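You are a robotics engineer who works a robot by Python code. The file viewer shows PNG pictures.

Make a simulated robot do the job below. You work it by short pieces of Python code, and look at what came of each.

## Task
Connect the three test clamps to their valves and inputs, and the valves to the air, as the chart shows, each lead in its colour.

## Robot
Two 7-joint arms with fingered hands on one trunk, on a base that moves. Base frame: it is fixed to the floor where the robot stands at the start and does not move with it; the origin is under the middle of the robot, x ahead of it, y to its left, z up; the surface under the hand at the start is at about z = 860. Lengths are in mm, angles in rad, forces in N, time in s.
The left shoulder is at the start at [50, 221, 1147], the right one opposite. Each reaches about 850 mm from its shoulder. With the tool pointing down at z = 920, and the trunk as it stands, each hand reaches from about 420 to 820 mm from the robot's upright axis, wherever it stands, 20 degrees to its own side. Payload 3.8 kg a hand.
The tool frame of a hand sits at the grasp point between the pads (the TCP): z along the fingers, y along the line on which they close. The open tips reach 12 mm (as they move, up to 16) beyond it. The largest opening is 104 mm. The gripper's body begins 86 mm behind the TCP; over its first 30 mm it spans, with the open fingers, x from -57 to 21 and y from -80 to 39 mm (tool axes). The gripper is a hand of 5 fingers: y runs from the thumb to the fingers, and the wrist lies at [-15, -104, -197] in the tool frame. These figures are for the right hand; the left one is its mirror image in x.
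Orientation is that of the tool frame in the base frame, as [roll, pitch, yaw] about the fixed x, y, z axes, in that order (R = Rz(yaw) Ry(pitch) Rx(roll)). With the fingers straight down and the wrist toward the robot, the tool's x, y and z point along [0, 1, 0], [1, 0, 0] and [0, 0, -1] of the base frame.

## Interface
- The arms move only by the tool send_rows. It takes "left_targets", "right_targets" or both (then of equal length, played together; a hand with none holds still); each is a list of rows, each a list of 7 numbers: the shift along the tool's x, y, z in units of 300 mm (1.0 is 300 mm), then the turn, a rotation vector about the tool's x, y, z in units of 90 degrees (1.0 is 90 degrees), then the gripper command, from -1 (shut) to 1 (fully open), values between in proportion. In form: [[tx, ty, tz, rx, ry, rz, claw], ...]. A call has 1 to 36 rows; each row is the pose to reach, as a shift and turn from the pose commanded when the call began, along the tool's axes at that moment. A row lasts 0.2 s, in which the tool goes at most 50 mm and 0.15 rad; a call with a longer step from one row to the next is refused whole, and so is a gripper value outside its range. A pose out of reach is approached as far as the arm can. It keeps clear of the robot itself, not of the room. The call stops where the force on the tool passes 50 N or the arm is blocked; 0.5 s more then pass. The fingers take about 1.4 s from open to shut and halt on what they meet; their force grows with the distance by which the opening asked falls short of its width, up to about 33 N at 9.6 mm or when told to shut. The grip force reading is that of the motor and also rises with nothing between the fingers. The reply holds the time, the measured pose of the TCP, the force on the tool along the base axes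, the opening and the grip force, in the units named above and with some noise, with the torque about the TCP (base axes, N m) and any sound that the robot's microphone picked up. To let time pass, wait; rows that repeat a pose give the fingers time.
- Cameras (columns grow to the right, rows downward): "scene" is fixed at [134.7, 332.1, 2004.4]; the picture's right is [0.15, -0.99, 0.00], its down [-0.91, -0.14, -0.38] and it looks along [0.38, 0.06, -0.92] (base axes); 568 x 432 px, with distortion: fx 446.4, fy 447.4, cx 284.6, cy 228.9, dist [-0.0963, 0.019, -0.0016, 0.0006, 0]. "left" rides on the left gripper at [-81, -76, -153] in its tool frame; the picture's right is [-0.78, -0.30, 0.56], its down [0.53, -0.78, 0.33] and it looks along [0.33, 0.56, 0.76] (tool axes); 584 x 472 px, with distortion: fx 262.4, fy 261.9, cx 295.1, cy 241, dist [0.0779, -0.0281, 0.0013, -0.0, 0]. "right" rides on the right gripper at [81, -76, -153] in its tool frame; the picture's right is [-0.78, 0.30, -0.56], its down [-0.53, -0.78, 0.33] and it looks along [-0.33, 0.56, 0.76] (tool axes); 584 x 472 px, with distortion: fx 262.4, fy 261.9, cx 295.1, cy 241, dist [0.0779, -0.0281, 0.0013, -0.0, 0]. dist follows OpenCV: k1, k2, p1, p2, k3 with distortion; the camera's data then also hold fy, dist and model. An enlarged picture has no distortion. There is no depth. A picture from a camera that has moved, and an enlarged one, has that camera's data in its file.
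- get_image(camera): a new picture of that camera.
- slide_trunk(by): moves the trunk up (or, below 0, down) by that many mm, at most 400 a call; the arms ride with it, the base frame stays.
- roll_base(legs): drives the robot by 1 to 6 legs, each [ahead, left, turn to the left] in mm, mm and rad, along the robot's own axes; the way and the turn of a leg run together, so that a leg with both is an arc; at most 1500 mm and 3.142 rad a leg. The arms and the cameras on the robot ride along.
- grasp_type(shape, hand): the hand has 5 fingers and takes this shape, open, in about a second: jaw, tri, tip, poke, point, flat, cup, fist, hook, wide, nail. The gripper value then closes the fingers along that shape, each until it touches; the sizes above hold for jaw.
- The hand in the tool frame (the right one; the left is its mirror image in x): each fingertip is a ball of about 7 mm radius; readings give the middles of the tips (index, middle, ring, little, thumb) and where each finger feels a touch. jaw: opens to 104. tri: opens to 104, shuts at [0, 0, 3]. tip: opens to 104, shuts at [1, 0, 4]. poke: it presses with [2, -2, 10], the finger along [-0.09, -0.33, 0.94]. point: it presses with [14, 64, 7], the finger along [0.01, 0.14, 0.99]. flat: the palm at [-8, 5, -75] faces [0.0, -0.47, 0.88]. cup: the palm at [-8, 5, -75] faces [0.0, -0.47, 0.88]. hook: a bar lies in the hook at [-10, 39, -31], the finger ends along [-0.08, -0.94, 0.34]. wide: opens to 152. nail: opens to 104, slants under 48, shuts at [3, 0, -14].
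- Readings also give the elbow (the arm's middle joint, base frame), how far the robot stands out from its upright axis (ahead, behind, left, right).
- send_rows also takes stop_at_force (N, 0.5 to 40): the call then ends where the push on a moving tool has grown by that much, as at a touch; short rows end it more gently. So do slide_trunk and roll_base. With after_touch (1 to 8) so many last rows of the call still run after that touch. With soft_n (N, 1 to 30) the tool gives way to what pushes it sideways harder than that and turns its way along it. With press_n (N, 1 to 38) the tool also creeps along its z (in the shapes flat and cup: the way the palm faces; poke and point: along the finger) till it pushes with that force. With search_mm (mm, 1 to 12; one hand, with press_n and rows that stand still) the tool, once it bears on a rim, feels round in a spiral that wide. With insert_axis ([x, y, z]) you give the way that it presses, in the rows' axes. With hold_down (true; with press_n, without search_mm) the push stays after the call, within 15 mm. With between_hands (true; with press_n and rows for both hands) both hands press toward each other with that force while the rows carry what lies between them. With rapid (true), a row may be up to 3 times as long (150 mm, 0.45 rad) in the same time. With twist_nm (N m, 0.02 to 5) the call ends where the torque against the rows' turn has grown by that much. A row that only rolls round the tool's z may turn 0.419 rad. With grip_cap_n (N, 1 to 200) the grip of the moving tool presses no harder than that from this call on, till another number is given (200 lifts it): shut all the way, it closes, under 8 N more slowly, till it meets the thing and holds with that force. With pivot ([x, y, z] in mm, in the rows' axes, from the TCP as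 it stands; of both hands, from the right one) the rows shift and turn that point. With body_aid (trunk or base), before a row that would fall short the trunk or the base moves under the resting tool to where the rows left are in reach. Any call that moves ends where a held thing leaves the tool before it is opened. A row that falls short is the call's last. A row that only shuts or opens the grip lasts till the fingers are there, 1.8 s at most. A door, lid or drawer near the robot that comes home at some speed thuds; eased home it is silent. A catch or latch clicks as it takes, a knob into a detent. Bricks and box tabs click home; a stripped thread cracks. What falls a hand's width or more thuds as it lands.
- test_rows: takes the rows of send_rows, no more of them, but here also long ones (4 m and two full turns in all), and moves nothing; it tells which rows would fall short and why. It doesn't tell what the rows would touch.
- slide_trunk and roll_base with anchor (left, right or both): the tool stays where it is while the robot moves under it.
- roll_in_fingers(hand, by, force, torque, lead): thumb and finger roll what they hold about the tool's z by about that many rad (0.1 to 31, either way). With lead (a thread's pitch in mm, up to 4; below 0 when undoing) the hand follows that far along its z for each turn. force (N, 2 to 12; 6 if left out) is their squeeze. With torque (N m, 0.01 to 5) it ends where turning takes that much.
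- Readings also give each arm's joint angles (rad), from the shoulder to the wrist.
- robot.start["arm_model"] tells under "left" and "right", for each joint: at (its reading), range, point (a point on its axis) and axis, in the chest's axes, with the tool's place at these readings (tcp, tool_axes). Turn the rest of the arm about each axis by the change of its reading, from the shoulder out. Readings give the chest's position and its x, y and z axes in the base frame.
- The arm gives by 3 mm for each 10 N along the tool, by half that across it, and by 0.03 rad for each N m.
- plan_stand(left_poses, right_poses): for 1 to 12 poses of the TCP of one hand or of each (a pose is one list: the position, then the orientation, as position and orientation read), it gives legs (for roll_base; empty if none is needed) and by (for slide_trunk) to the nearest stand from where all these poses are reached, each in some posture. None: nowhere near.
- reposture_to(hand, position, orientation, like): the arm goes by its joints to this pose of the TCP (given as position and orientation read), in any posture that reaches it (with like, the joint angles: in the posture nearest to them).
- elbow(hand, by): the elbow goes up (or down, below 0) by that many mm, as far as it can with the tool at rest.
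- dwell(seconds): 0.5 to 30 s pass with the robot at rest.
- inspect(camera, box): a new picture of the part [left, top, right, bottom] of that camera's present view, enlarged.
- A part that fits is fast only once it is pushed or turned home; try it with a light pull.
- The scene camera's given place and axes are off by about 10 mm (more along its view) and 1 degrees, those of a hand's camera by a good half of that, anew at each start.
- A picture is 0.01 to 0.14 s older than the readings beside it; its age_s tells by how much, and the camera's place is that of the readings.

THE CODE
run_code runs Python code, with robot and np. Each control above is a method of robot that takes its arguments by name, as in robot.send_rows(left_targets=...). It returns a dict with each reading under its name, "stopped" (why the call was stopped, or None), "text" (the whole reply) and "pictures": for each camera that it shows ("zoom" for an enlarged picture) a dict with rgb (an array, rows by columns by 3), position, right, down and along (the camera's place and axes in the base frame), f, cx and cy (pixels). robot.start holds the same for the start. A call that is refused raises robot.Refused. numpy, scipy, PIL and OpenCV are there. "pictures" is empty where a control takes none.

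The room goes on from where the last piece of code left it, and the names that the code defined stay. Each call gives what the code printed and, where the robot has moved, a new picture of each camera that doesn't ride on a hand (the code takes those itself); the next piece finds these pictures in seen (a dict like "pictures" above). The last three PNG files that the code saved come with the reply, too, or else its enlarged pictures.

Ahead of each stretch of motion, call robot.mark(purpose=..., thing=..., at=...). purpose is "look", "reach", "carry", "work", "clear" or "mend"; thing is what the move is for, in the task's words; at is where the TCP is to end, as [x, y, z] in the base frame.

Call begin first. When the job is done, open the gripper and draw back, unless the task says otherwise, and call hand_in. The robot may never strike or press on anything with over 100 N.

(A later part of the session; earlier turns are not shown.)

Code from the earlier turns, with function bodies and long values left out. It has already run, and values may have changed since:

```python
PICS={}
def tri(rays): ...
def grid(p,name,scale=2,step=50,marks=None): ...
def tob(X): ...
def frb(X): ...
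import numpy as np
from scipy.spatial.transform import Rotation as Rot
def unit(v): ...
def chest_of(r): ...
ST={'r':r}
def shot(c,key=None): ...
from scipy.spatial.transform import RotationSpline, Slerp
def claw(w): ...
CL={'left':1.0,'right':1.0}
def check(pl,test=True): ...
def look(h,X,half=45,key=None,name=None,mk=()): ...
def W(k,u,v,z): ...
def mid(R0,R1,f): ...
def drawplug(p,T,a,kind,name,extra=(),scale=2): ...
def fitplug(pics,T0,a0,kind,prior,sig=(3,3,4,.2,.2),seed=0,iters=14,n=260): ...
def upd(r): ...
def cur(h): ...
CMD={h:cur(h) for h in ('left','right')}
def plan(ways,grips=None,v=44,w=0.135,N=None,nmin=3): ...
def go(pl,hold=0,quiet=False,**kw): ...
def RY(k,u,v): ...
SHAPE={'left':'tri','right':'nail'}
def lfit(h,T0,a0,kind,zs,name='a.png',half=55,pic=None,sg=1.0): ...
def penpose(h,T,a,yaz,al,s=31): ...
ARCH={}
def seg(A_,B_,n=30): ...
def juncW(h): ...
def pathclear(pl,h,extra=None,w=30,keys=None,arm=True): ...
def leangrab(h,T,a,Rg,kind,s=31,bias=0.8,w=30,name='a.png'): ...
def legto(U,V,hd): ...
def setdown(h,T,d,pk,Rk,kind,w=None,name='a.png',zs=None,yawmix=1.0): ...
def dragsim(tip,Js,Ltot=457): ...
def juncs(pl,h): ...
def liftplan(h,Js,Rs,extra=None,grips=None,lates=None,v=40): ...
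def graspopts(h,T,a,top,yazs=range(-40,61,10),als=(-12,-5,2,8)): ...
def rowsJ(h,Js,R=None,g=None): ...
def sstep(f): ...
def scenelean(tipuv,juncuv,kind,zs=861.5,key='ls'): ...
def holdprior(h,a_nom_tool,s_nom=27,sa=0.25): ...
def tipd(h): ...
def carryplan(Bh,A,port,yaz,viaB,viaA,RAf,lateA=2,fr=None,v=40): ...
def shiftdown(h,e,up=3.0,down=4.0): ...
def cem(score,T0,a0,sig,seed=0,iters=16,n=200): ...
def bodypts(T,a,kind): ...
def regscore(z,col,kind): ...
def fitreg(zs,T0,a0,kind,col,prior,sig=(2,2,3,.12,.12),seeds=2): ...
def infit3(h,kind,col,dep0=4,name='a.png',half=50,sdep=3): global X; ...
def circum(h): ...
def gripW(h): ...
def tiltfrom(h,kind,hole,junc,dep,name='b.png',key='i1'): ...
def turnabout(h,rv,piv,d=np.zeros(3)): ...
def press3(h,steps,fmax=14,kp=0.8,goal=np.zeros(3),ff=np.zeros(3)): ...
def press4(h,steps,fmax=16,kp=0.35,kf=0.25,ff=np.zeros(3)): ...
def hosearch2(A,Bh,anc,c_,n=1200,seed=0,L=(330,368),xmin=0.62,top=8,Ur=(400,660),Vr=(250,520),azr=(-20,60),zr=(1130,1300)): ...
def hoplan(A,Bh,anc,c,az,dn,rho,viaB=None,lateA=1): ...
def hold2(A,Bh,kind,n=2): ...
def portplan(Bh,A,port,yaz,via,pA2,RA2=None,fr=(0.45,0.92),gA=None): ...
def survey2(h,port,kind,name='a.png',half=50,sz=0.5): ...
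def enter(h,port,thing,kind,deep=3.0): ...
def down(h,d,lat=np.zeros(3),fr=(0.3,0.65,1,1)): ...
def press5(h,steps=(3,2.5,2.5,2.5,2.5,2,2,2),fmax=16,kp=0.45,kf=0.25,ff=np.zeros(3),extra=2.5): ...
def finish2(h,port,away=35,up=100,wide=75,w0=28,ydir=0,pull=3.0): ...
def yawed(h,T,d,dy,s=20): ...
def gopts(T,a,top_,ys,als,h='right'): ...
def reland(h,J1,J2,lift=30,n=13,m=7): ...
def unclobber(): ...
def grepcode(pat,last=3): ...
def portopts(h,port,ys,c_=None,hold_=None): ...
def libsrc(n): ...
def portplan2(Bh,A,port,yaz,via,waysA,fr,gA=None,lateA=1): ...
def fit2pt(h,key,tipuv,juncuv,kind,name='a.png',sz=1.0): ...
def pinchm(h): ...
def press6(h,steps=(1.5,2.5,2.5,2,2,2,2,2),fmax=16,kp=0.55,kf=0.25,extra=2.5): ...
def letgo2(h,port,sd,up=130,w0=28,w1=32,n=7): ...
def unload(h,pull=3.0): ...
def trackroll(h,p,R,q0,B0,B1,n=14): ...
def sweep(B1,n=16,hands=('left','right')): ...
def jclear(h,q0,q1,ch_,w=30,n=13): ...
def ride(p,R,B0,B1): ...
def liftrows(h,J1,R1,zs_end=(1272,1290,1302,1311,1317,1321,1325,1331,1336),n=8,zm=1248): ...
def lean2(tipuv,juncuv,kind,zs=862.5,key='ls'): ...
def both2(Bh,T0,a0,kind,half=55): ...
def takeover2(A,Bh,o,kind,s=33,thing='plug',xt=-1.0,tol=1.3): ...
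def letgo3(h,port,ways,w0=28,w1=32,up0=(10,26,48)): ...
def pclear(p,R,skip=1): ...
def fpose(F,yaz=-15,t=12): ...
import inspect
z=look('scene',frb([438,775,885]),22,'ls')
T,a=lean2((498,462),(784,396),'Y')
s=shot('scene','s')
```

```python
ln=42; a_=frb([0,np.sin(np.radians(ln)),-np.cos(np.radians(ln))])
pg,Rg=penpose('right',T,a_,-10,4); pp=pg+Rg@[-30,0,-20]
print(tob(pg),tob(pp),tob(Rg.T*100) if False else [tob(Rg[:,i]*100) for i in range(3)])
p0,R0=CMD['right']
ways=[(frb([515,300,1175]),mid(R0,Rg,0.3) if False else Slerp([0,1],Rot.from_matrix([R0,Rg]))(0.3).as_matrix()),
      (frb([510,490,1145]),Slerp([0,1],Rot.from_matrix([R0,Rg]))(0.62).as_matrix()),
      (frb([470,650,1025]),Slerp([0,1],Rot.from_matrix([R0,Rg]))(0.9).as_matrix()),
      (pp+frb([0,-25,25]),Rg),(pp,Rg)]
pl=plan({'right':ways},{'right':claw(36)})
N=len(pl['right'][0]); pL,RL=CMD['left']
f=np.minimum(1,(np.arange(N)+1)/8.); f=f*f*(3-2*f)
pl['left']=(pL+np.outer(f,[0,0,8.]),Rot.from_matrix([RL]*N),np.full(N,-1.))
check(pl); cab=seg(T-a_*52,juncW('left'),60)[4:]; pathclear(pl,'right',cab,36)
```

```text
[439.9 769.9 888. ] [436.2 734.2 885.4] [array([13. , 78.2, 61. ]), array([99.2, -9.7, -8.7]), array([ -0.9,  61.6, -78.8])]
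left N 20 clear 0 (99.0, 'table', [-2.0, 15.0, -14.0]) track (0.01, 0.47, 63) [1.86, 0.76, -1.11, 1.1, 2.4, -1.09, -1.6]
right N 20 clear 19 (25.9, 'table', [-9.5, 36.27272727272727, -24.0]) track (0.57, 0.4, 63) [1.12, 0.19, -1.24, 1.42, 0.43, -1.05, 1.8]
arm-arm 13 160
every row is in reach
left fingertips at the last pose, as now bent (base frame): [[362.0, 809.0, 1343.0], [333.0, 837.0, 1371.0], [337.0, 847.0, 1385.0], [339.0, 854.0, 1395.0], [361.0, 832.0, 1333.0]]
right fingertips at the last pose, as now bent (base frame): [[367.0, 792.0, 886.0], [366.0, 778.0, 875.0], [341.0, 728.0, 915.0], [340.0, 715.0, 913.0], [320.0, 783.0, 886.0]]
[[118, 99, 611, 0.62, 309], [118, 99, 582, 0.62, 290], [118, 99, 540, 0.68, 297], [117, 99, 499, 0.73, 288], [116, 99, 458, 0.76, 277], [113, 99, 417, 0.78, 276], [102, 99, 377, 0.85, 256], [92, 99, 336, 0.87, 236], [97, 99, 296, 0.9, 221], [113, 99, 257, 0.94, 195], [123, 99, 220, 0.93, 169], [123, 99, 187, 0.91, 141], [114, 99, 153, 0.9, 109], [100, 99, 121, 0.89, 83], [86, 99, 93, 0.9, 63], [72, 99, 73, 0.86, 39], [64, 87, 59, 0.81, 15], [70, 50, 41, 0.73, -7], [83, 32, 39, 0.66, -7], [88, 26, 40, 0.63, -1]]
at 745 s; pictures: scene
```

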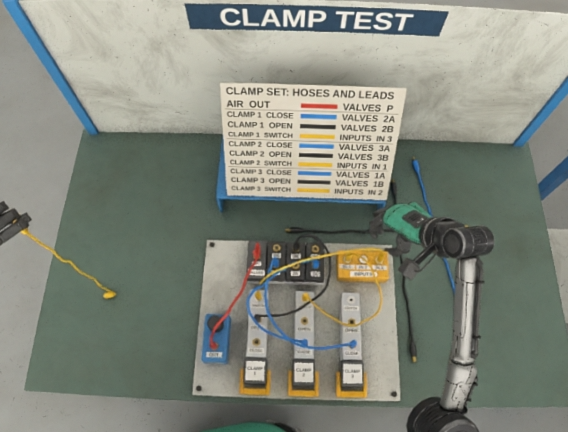

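```python
pg,Rg=penpose('right',T,a_,-18,5); pp=pg+Rg@[-30,0,-20]
sl=lambda f: Slerp([0,1],Rot.from_matrix([R0,Rg]))(f).as_matrix()
ways=[(frb([515,300,1175]),sl(0.3)),(frb([510,490,1145]),sl(0.62)),(frb([470,650,1030]),sl(0.9)),(pp+frb([0,-18,32]),Rg),(pp,Rg)]
pl=plan({'right':ways},{'right':claw(36)})
N=len(pl['right'][0]); f=np.minimum(1,(np.arange(N)+1)/8.); f=f*f*(3-2*f)
pl['left']=(pL+np.outer(f,[0,0,8.]),Rot.from_matrix([RL]*N),np.full(N,-1.))
check(pl,False); pathclear(pl,'right',cab,36)
robot.mark(purpose='reach',thing='lower plug of the last yellow lead',at=[float(x) for x in pg])
r=go(pl,hold=1)
z=look('scene',frb([438,775,885]),22,'ls'); grid(z,'b.png')
z=look('right',T-a_*28,70,'lf'); grid(z,'a.png')
```

```text
left N 20 clear 0 (99.0, 'table', [-2.0, 15.0, -14.0]) track (0.01, 0.47, 63) [1.86, 0.76, -1.11, 1.1, 2.4, -1.09, -1.6]
right N 20 clear 19 (24.9, 'table', [-9.5, 36.27272727272727, -24.0]) track (0.57, 0.39, 60) [1.11, 0.15, -1.19, 1.39, 0.44, -1.15, 1.82]
arm-arm 13 148
[[117, 99, 611, 0.62, 309], [117, 99, 581, 0.62, 290], [118, 99, 539, 0.68, 297], [118, 99, 497, 0.73, 288], [117, 99, 455, 0.74, 276], [114, 99, 413, 0.78, 276], [103, 99, 372, 0.82, 256], [93, 99, 331, 0.83, 237], [98, 99, 290, 0.9, 222], [115, 99, 251, 0.89, 197], [122, 99, 213, 0.91, 176], [127, 99, 179, 0.94, 150], [120, 99, 149, 0.93, 124], [113, 99, 118, 0.93, 101], [102, 99, 89, 0.86, 79], [93, 99, 66, 0.8, 47], [88, 92, 51, 0.75, 26], [92, 55, 33, 0.67, 10], [99, 32, 37, 0.62, 3], [101, 25, 40, 0.6, 3]]
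["left joints allow a turn about the tool's z of: [0.873, -0.873]", "right joints allow a turn about the tool's z of: [1.222, -2.269]"]
err [2.9 0.6 1.3] 0.007 t 749.9 None [] right [431.2 733.7 885. ] F [-0.6, -0.2, 0.0] w 35.6 g 0.1 tips [8.8, 24.3, 3.0] [-0.3, -25.3, 2.8] touch []
err [-0.9  0.7  1.6] 0.003 t 749.9 None [] left [ 473.6  766.  1333.9] F [-0.5, -0.4, -0.5] w 9.4 g 12.2 tips [-4.7, 10.8, -14.0] [-4.7, -14.3, -15.1] touch [[-5.2, 7.4, -13.9], [-5.4, -8.8, -14.7]]
at 751 s; pictures: scene, b.png, a.png
```

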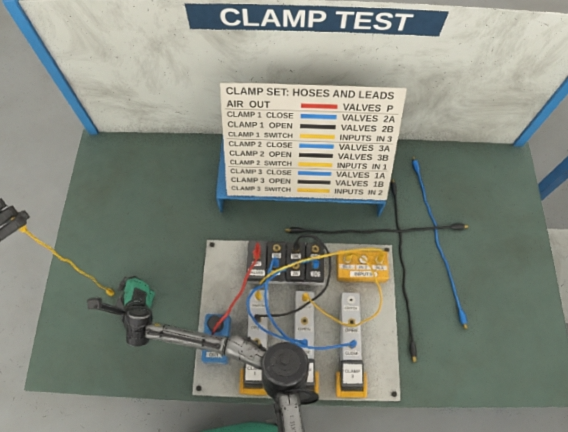

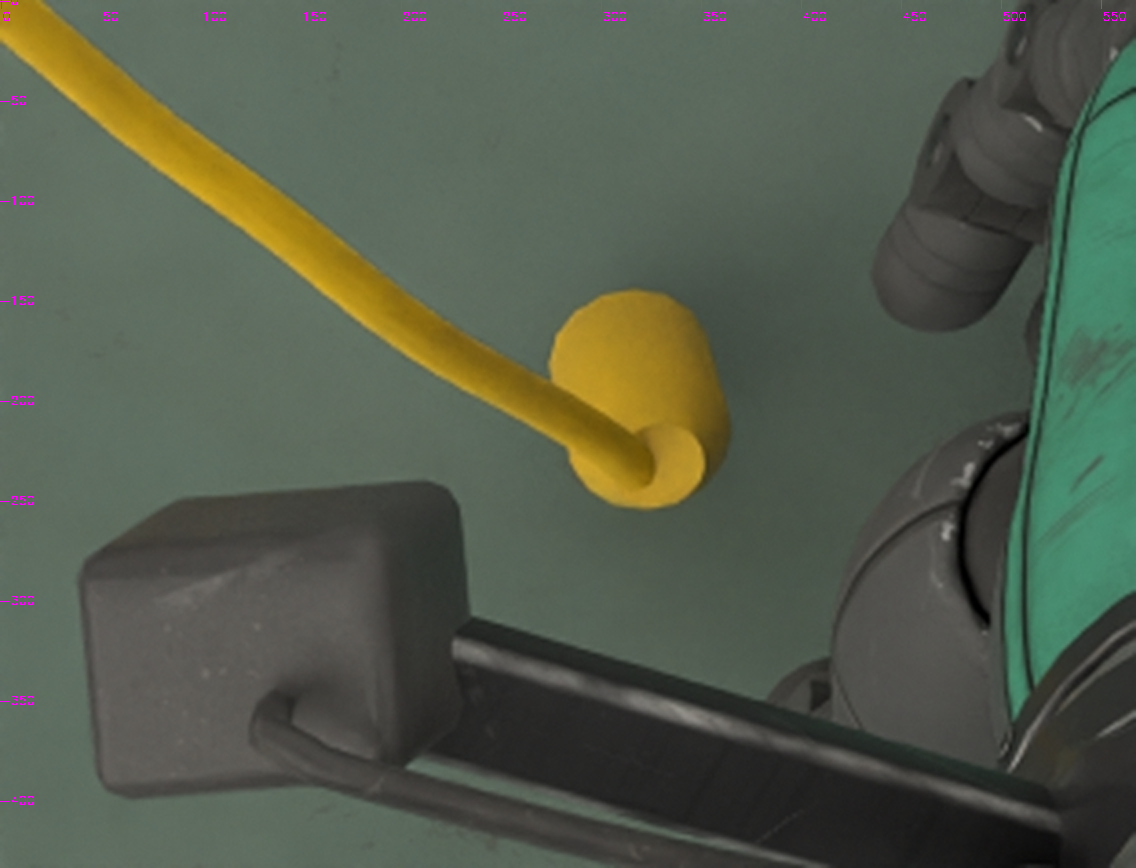

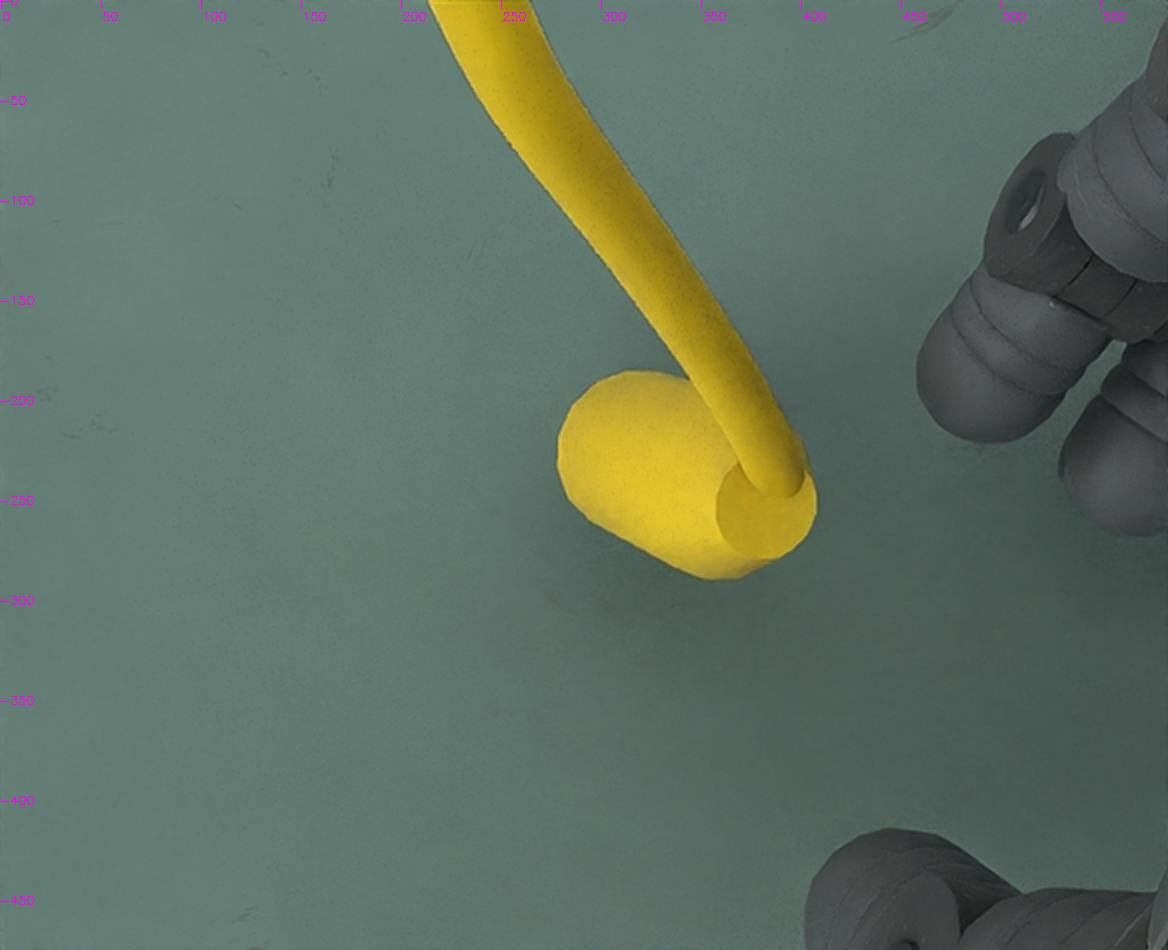

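```python
import time
from PIL import Image
ims=[];ims2=[]
for i in range(6):
    z=look('scene',frb([438,775,885]),22,'ls'); ims.append(z['rgb'][::2,::2]); 
    z2=look('right',T-a_*28,70,'lf'); ims2.append(z2['rgb'][::2,::2]); time.sleep(0.15)
Image.fromarray(np.vstack([np.hstack(ims[:3]),np.hstack(ims[3:])])).save('a.png')
Image.fromarray(np.vstack([np.hstack(ims2[:3]),np.hstack(ims2[3:])])).save('b.png')
```

```text
at 751 s; pictures: a.png, b.png
```

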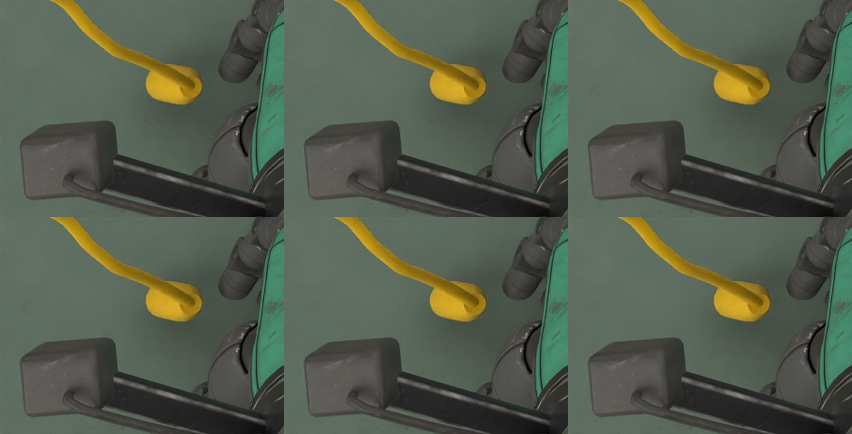

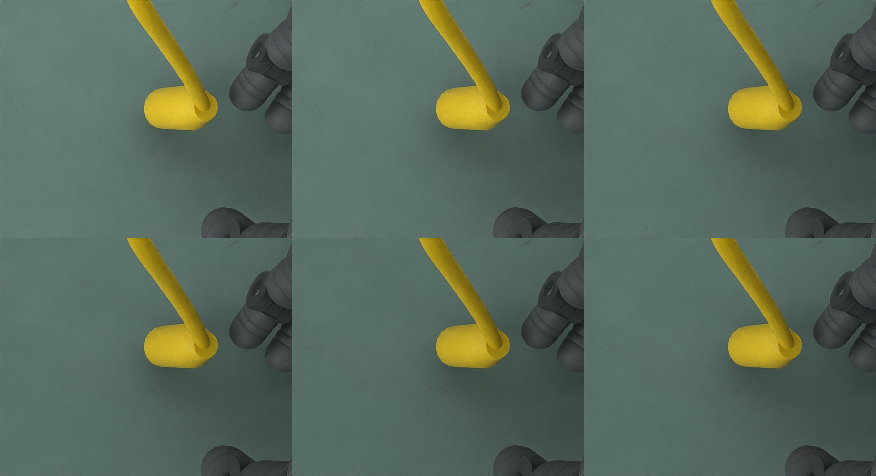

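```python
ims=[];ims2=[]
for i in range(6):
    robot.dwell(seconds=0.5+0.07*i)
    z=look('scene',frb([438,775,885]),22,'ls'); ims.append(z['rgb'][::2,::2]); 
    z2=look('right',T-a_*28,70,'lf'); ims2.append(z2['rgb'][::2,::2])
Image.fromarray(np.vstack([np.hstack(ims[:3]),np.hstack(ims[3:])])).save('a.png')
Image.fromarray(np.vstack([np.hstack(ims2[:3]),np.hstack(ims2[3:])])).save('b.png')
```

```text
at 755 s; pictures: scene, a.png, b.png
```

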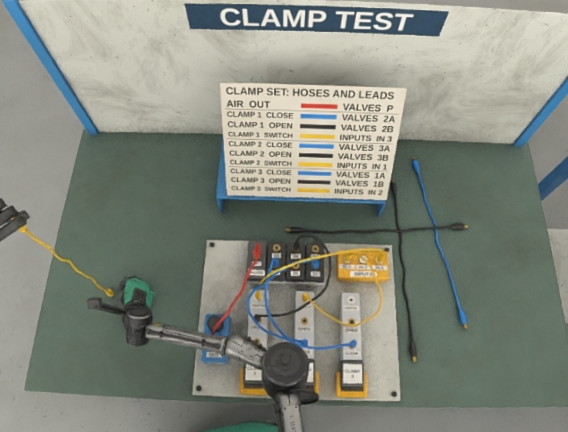

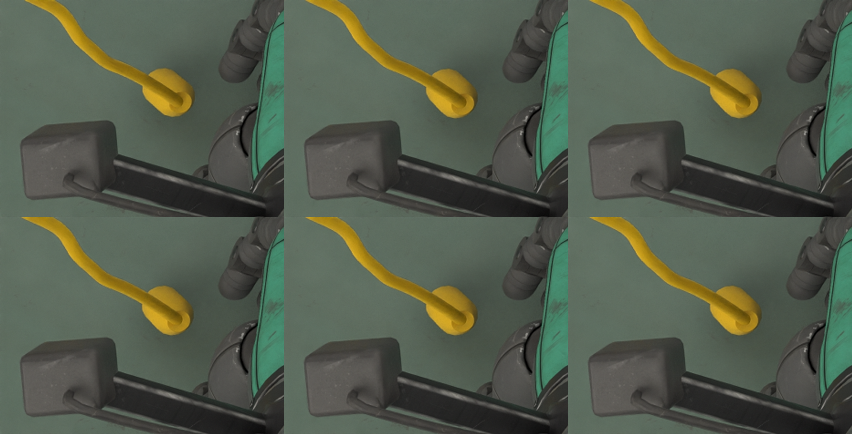

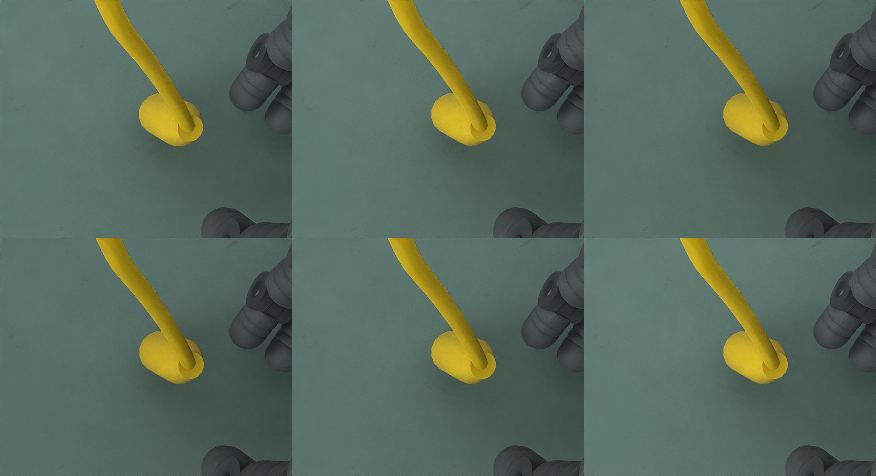

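```python
zs_=look('scene',frb([438,775,885]),22,'ls'); zr=look('right',T-a_*28,70,'lf')
grid(zs_,'b.png'); grid(zr,'a.png')
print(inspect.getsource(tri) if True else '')
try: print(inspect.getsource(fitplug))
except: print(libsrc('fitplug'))
```

```text
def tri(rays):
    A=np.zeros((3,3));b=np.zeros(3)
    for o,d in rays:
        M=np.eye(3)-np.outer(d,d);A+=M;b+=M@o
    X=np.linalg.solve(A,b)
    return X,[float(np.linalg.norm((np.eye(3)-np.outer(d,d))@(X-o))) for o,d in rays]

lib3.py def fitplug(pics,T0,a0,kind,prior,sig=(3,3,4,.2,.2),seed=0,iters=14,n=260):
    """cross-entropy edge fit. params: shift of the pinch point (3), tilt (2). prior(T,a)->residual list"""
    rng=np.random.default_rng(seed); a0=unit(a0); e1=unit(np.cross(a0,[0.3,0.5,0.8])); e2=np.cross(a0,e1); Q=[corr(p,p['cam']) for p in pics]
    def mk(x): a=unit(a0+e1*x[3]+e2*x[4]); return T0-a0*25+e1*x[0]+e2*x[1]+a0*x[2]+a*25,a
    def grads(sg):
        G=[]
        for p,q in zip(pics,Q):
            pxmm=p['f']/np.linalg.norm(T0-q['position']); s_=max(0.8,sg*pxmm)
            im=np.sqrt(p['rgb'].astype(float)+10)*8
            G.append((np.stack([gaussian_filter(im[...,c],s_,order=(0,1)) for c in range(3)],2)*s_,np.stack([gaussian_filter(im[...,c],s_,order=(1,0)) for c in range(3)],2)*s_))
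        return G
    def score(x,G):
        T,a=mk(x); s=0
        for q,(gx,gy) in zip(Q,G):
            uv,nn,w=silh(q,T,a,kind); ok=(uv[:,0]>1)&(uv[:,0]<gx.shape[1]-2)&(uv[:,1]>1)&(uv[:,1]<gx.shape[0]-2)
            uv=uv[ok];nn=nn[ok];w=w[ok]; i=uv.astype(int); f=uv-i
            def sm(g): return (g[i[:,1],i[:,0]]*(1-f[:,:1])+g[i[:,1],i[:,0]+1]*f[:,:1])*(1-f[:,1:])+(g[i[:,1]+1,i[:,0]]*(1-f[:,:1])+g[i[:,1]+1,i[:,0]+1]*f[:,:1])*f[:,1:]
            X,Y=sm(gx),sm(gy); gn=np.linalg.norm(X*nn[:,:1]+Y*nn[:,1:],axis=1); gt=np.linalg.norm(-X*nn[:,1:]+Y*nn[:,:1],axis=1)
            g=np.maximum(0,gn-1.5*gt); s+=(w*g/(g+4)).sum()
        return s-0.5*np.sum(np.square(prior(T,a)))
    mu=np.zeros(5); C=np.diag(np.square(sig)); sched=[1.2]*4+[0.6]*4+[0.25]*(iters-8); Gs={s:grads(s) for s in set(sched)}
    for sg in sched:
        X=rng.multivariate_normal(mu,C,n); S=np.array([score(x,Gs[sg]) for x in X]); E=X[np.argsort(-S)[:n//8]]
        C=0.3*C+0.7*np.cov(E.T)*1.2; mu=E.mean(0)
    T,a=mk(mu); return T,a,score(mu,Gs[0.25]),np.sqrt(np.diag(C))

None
at 755 s; pictures: b.png, a.png
```

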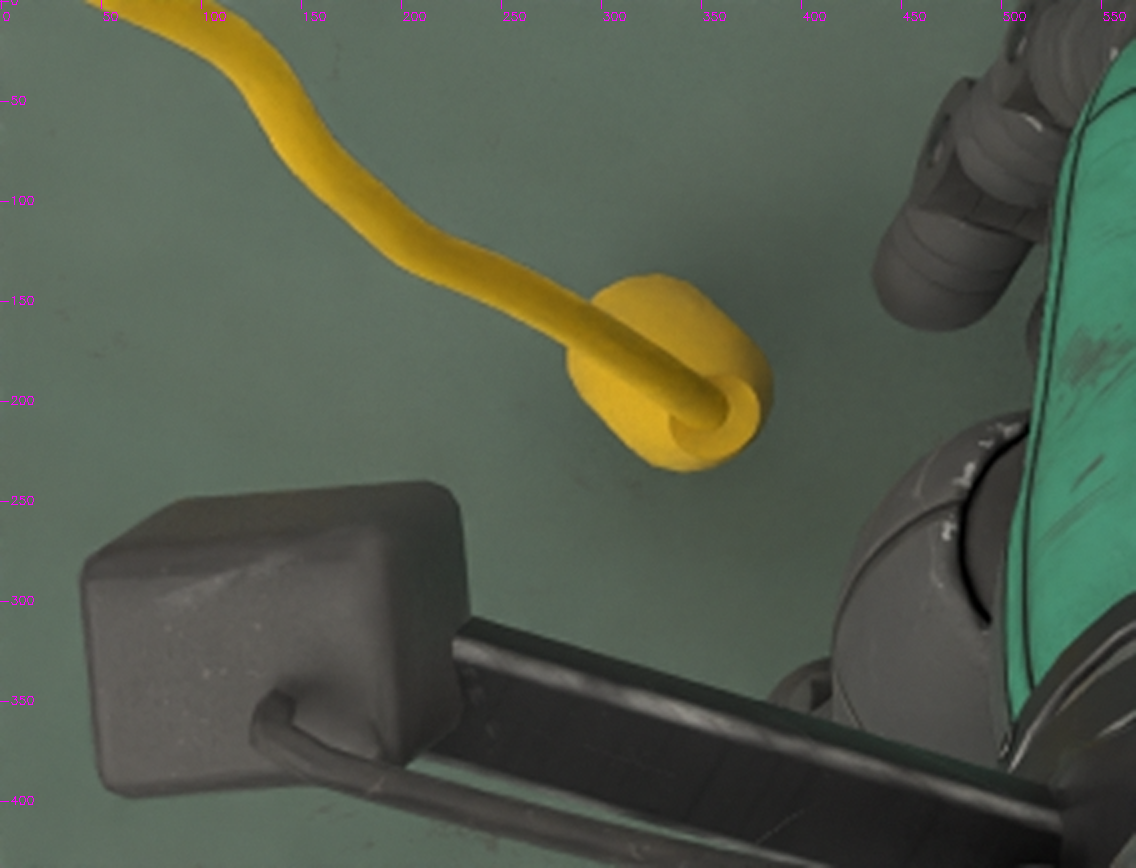

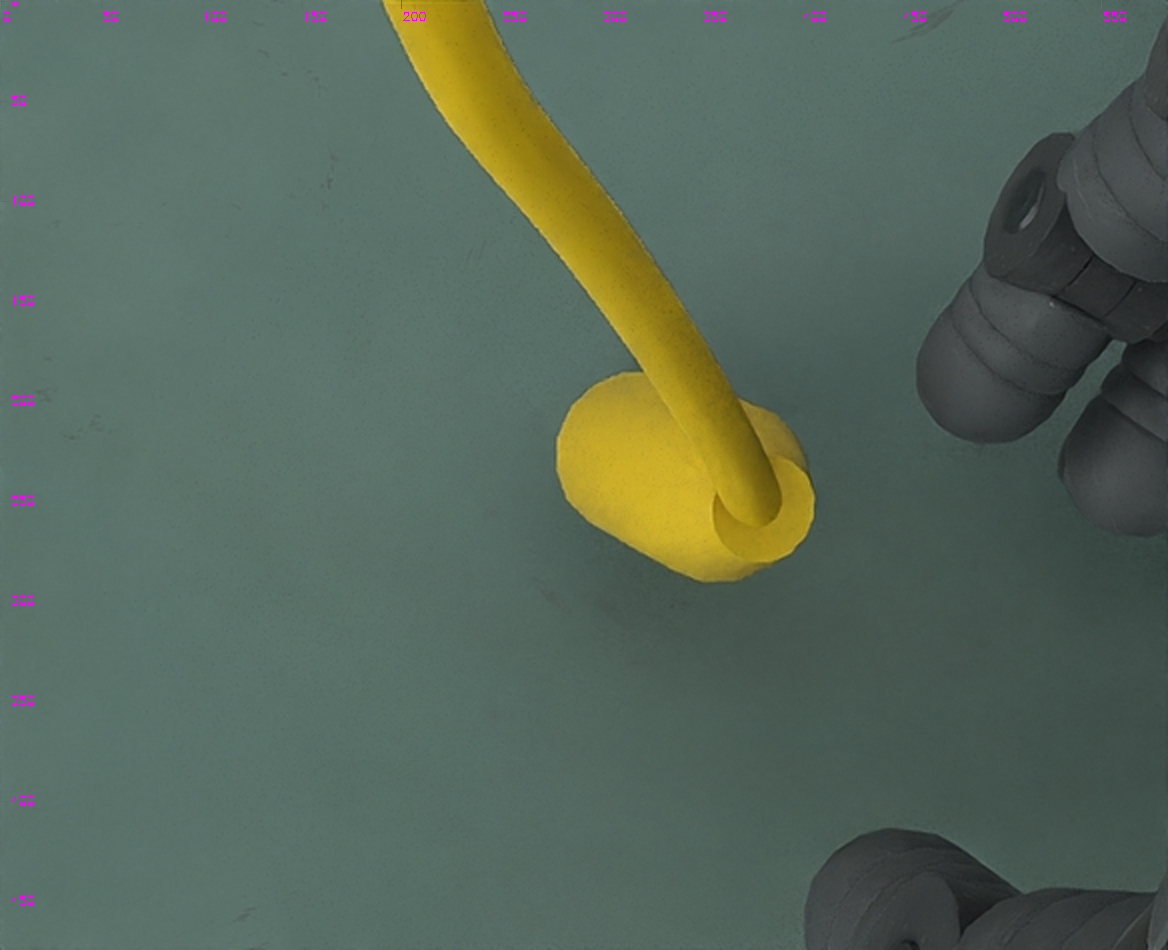

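```python
J,e=tri([RY('ls',714,417),RY('lf',764,510)]); print(tob(J),e)
Tg=T.copy(); a0=unit(Tg-J); print('from old tip',np.linalg.norm(Tg-J),tob(a0*100))
# direction from the front-circle centres
F1=W('ls',652,358,872); F2=W('lf',640,453,872); print(tob(F1),tob(F2))
a0=unit((F1+F2)/2-J); T0=J+a0*50; print(tob(T0),tob(a0*100))
T1,a1=lfit('right',T0,a0,'Y',862.5,pic=PICS['lf'])
T2,a2,sc,sd=fitplug([PICS['ls']],T0,a0,'Y',lambda T,a:[(T[2]-862.5)/1.0]+list((a-a0)/0.2),sig=(3,3,2,.12,.12)); print(tob(T2),tob(a2*100),sc); drawplug(PICS['ls'],T2,a2,'Y','b.png')
```

```text
[435.4 753.7 900.6] [1.8715024071528896, 1.8715024071526996]
from old tip 54.63785056279742 [  9.4  71.  -69.8]
[450.  774.1 872. ] [447.9 772.1 872. ]
[453.6 779.8 862.1] [ 36.4  52.3 -77.1]
plug [452.8 779.1 862.3] axis [ 37.9  52.9 -75.9] lean 41 toward 54 score 30
right tip(tool) [27.1 17.7 44.7] alpha 3.8 ay 23.5 s 46.8 off [24.4 -0.4 -1.5] tip(bench) [452.8 779.1 862.3] tilt 40.6
[455.7 781.9 862.5] [ 36.7  53.8 -75.8] 33.427138501566695
at 755 s; pictures: a.png, b.png
```

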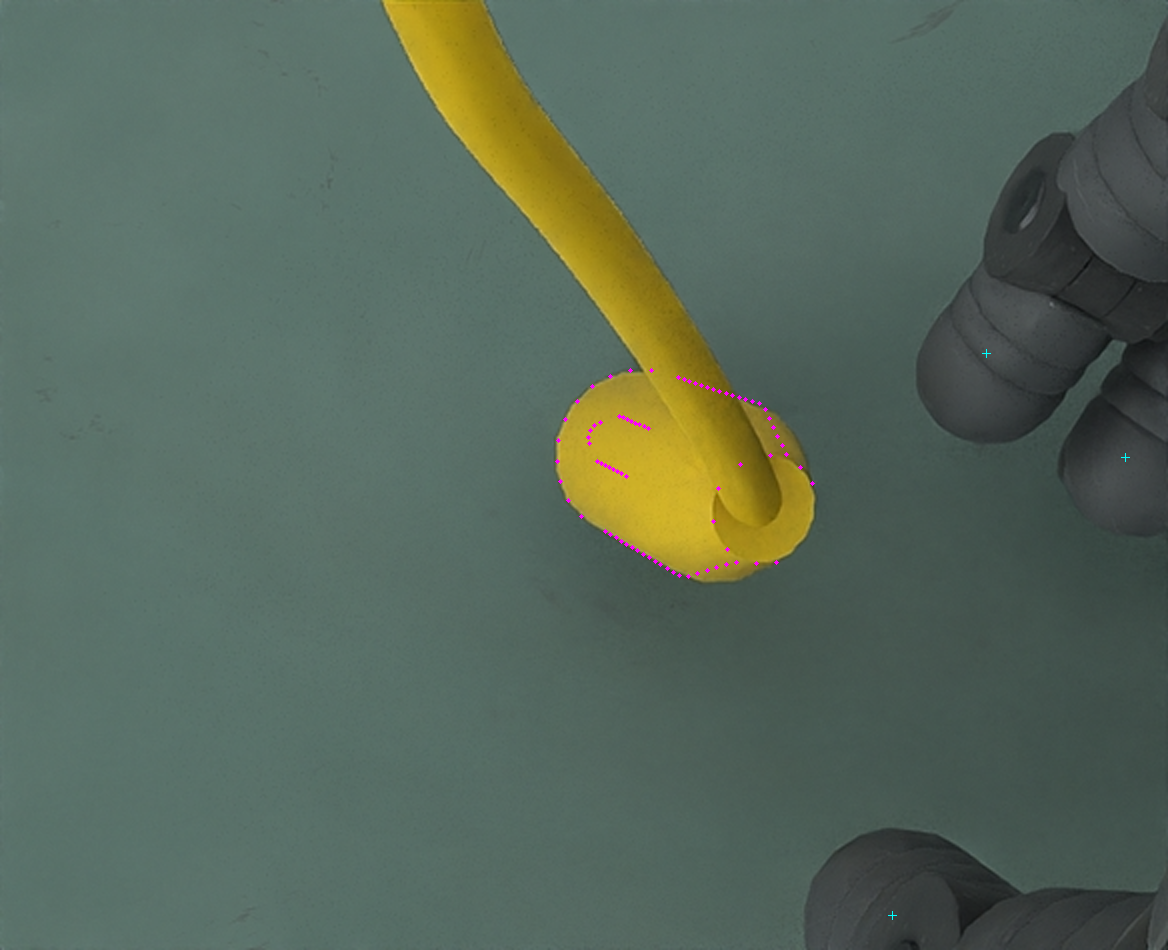

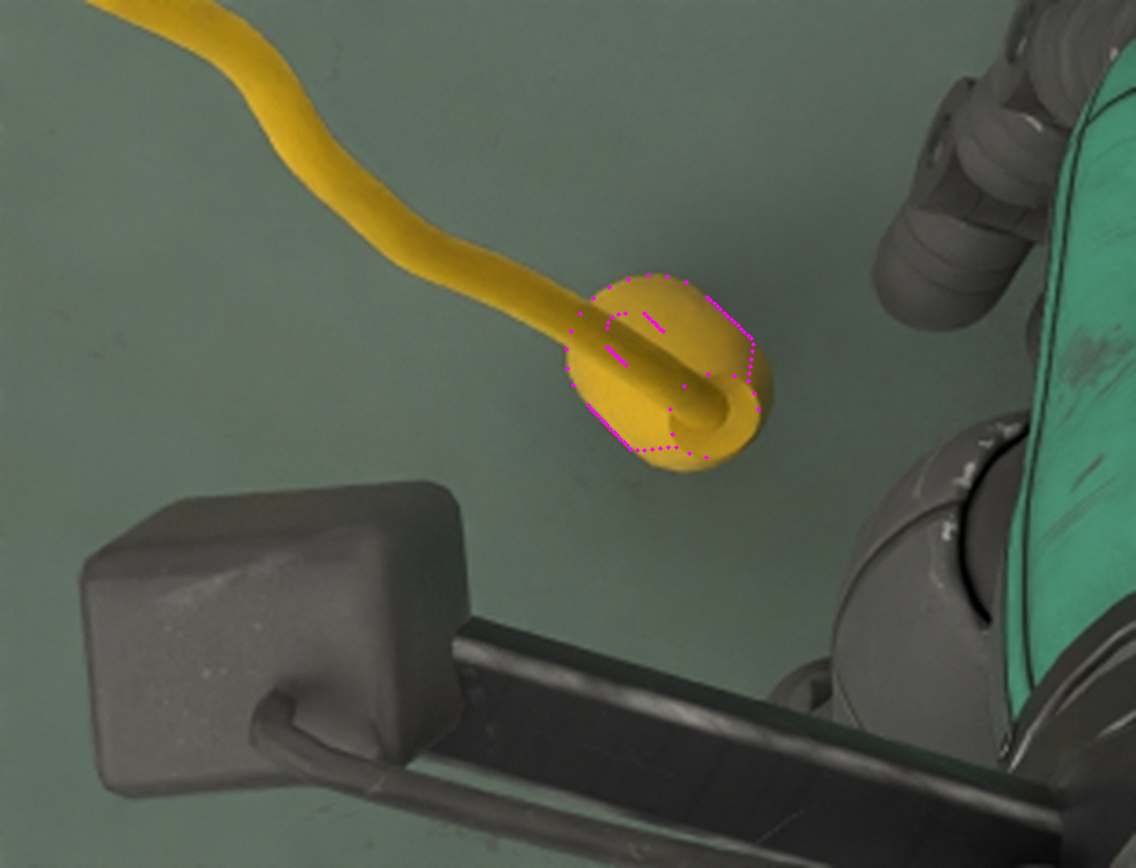

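```python
T,a=T1,a1
gopts(T,a,juncW('left'),[-50,-40,-30,-20,-10],[3,5])
for y in (-40,-30,-20):
    p_,R_=penpose('right',T,a,y,4); print(y,np.degrees(Rot.from_matrix(CMD['right'][1].T@R_).magnitude()).round(1),(CMD['right'][1].T@(p_-CMD['right'][0])).round(1))
```

```text
-50 3 (0.24, 204, 48) 23 (27.9, 'table') pre (28.5, 'table') (0.35, 178, 44)
-50 5 (0.22, 207, 50) 23 (28.7, 'table') pre (30.4, 'table') (0.34, 179, 44)
-40 3 (0.27, 195, 45) 22 (30.7, 'table') pre (31.2, 'table') (0.38, 173, 41)
-40 5 (0.26, 200, 46) 22 (31.5, 'table') pre (33.2, 'table') (0.37, 175, 43)
-30 3 (0.31, 186, 43) 20 (33.0, 'table') pre (33.6, 'table') (0.42, 163, 35)
-30 5 (0.29, 191, 43) 19 (34.4, 'table') pre (36.3, 'table') (0.41, 168, 36)
-20 3 (0.35, 176, 40) 17 (33.1, 'table') pre (33.7, 'table') (0.46, 151, 31)
-20 5 (0.33, 181, 43) 16 (33.6, 'table') pre (35.4, 'table') (0.44, 157, 32)
-10 3 (0.39, 165, 33) 13 (29.7, 'table') pre (30.9, 'table') (0.5, 138, 29)
-10 5 (0.37, 170, 36) 12 (30.3, 'table') pre (32.5, 'table') (0.48, 144, 29)
-40 28.8 [23.5  1.  14.8]
-30 25.1 [23.4  0.9 14.8]
-20 23.4 [23.3  0.9 14.8]
at 755 s; pictures: none, as the robot has not moved
```

```python
pg,Rg=penpose('right',T,a,-32,3.5)
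robot.mark(purpose='reach',thing='lower plug of the last yellow lead',at=[float(x) for x in pg])
T2,a2=leangrab('right',T,a,Rg,'Y')
```

```text
["right joints allow a turn about the tool's z of: [0.873, -3.316]"]
err [ 0.   0.7 -0.9] 0.003 t 757.0 None [] right [441.4 761.9 890.6] F [-0.1, -0.7, -0.6] w 28.7 g 0.1 tips [9.1, 21.6, 4.1] [-0.6, -21.8, 2.9] touch []
plug [444.2 767.5 861.7] axis [ 26.9  59.8 -75.5] lean 41 toward 66 score 41
right tip(tool) [-12.4  -1.8  26.5] alpha 3.4 ay -7.5 s 22.3 off [-13.5   1.    0.9] tip(bench) [444.2 767.5 861.7] tilt 41.0
at 757 s; pictures: scene, a.png
```

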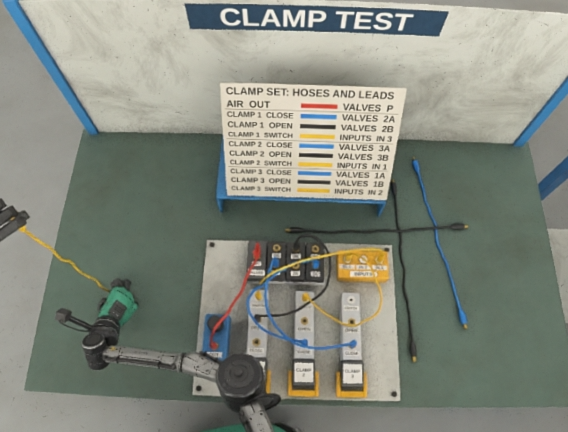

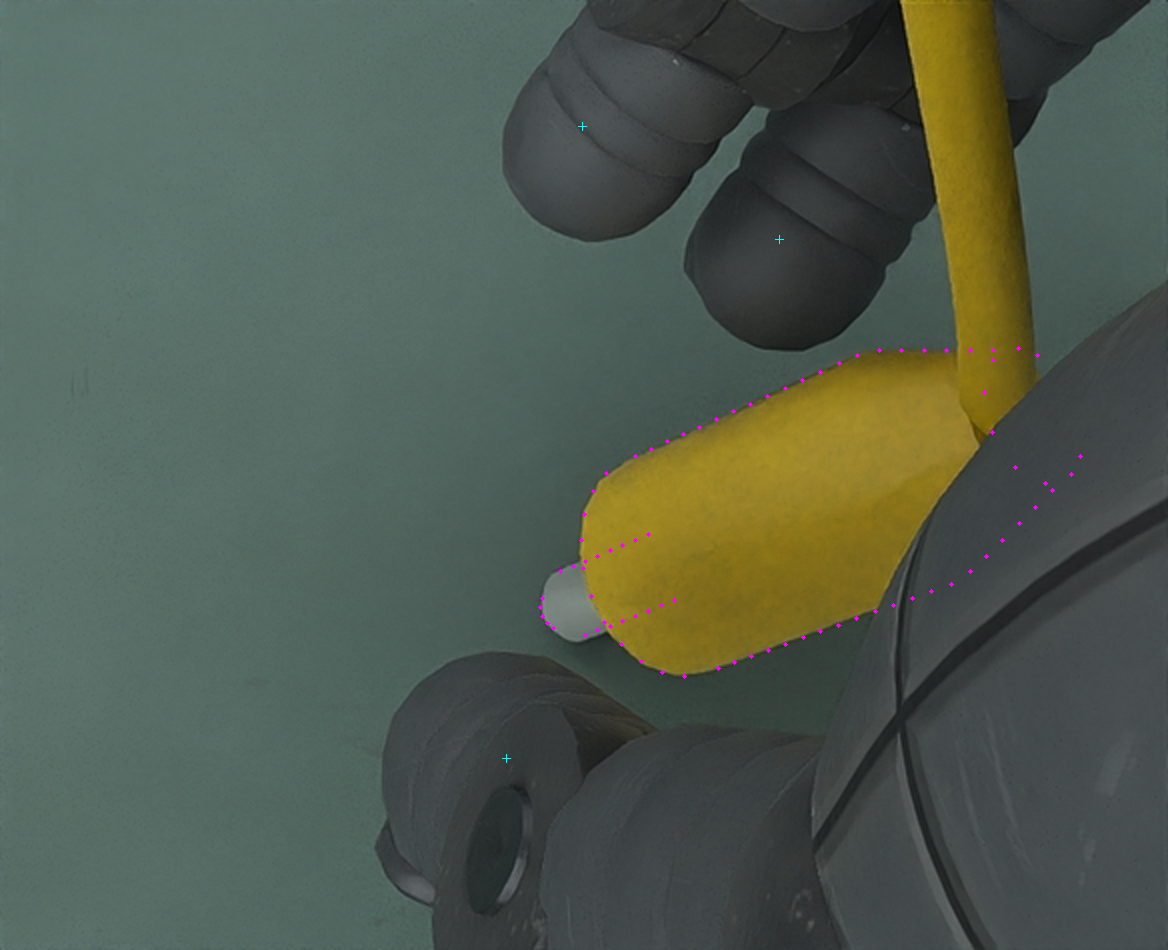

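```python
upd(robot.dwell(seconds=0.6))
T3,a3=lfit('right',T2,a2,'Y',862.3,name='a.png')
upd(robot.dwell(seconds=0.5))
T3,a3=lfit('right',T3,a3,'Y',862.3,name='b.png')
```

```text
plug [444.  767.4 861.8] axis [ 23.2  61.3 -75.5] lean 41 toward 69 score 42
right tip(tool) [-12.3  -1.9  26.4] alpha 3.1 ay -9.8 s 22.2 off [-13.3   1.7   1. ] tip(bench) [444.  767.4 861.8] tilt 41.0
plug [444.1 767.4 861.7] axis [ 23.7  61.1 -75.5] lean 41 toward 69 score 41
right tip(tool) [-12.3  -2.   26.4] alpha 3.1 ay -9.5 s 22.2 off [-13.2   1.6   1. ] tip(bench) [444.1 767.4 861.7] tilt 40.9
at 758 s; pictures: scene, a.png, b.png
```

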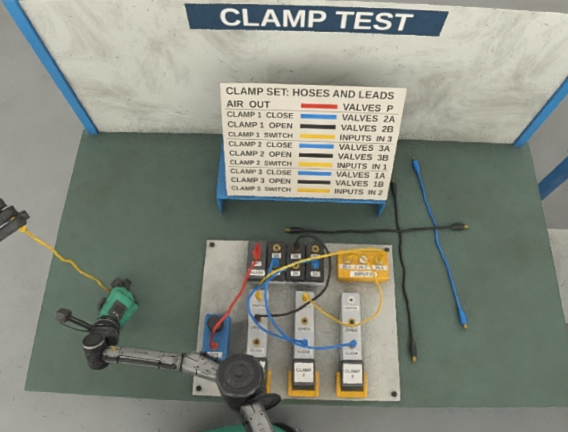

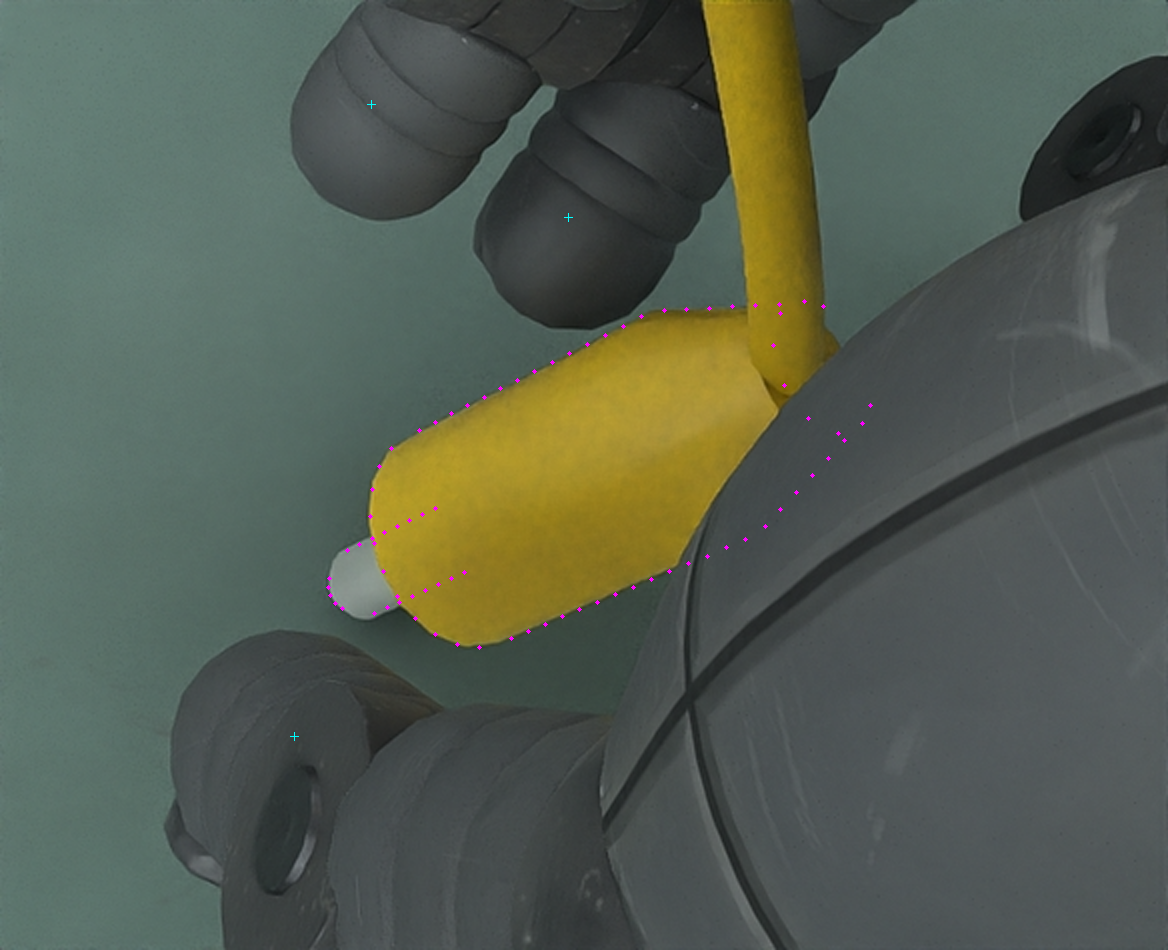

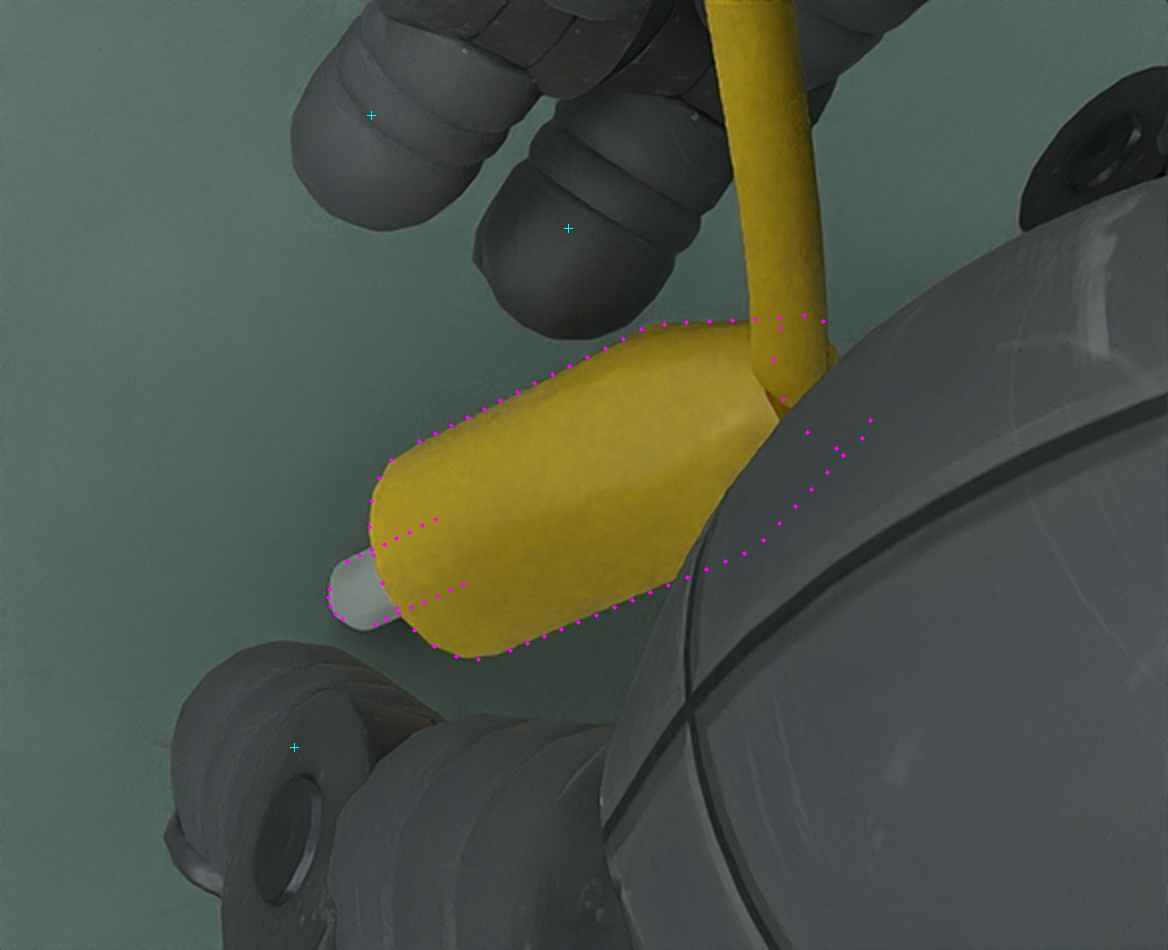

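```python
T,a=T3,a3
pg,Rg=penpose('right',T,a,-29,3.5)
T2,a2=leangrab('right',T,a,Rg,'Y')
```

```text
["right joints allow a turn about the tool's z of: [1.222, -2.967]"]
err [ 0.1 -1.2  0.9] 0.003 t 759.6 None [] right [436.6 749.5 888. ] F [0.9, 0.3, 0.4] w 28.8 g 0.1 tips [9.1, 21.6, 4.1] [-0.6, -21.8, 2.9] touch []
plug [443.6 767.8 860.7] axis [ 23.8  59.9 -76.4] lean 40 toward 68 score 41
right tip(tool) [ 0.3  0.8 32.9] alpha 2.8 ay 0.1 s 29.4 off [-0.9  0.6  0. ] tip(bench) [443.6 767.8 860.7] tilt 40.2
at 760 s; pictures: scene, a.png
```

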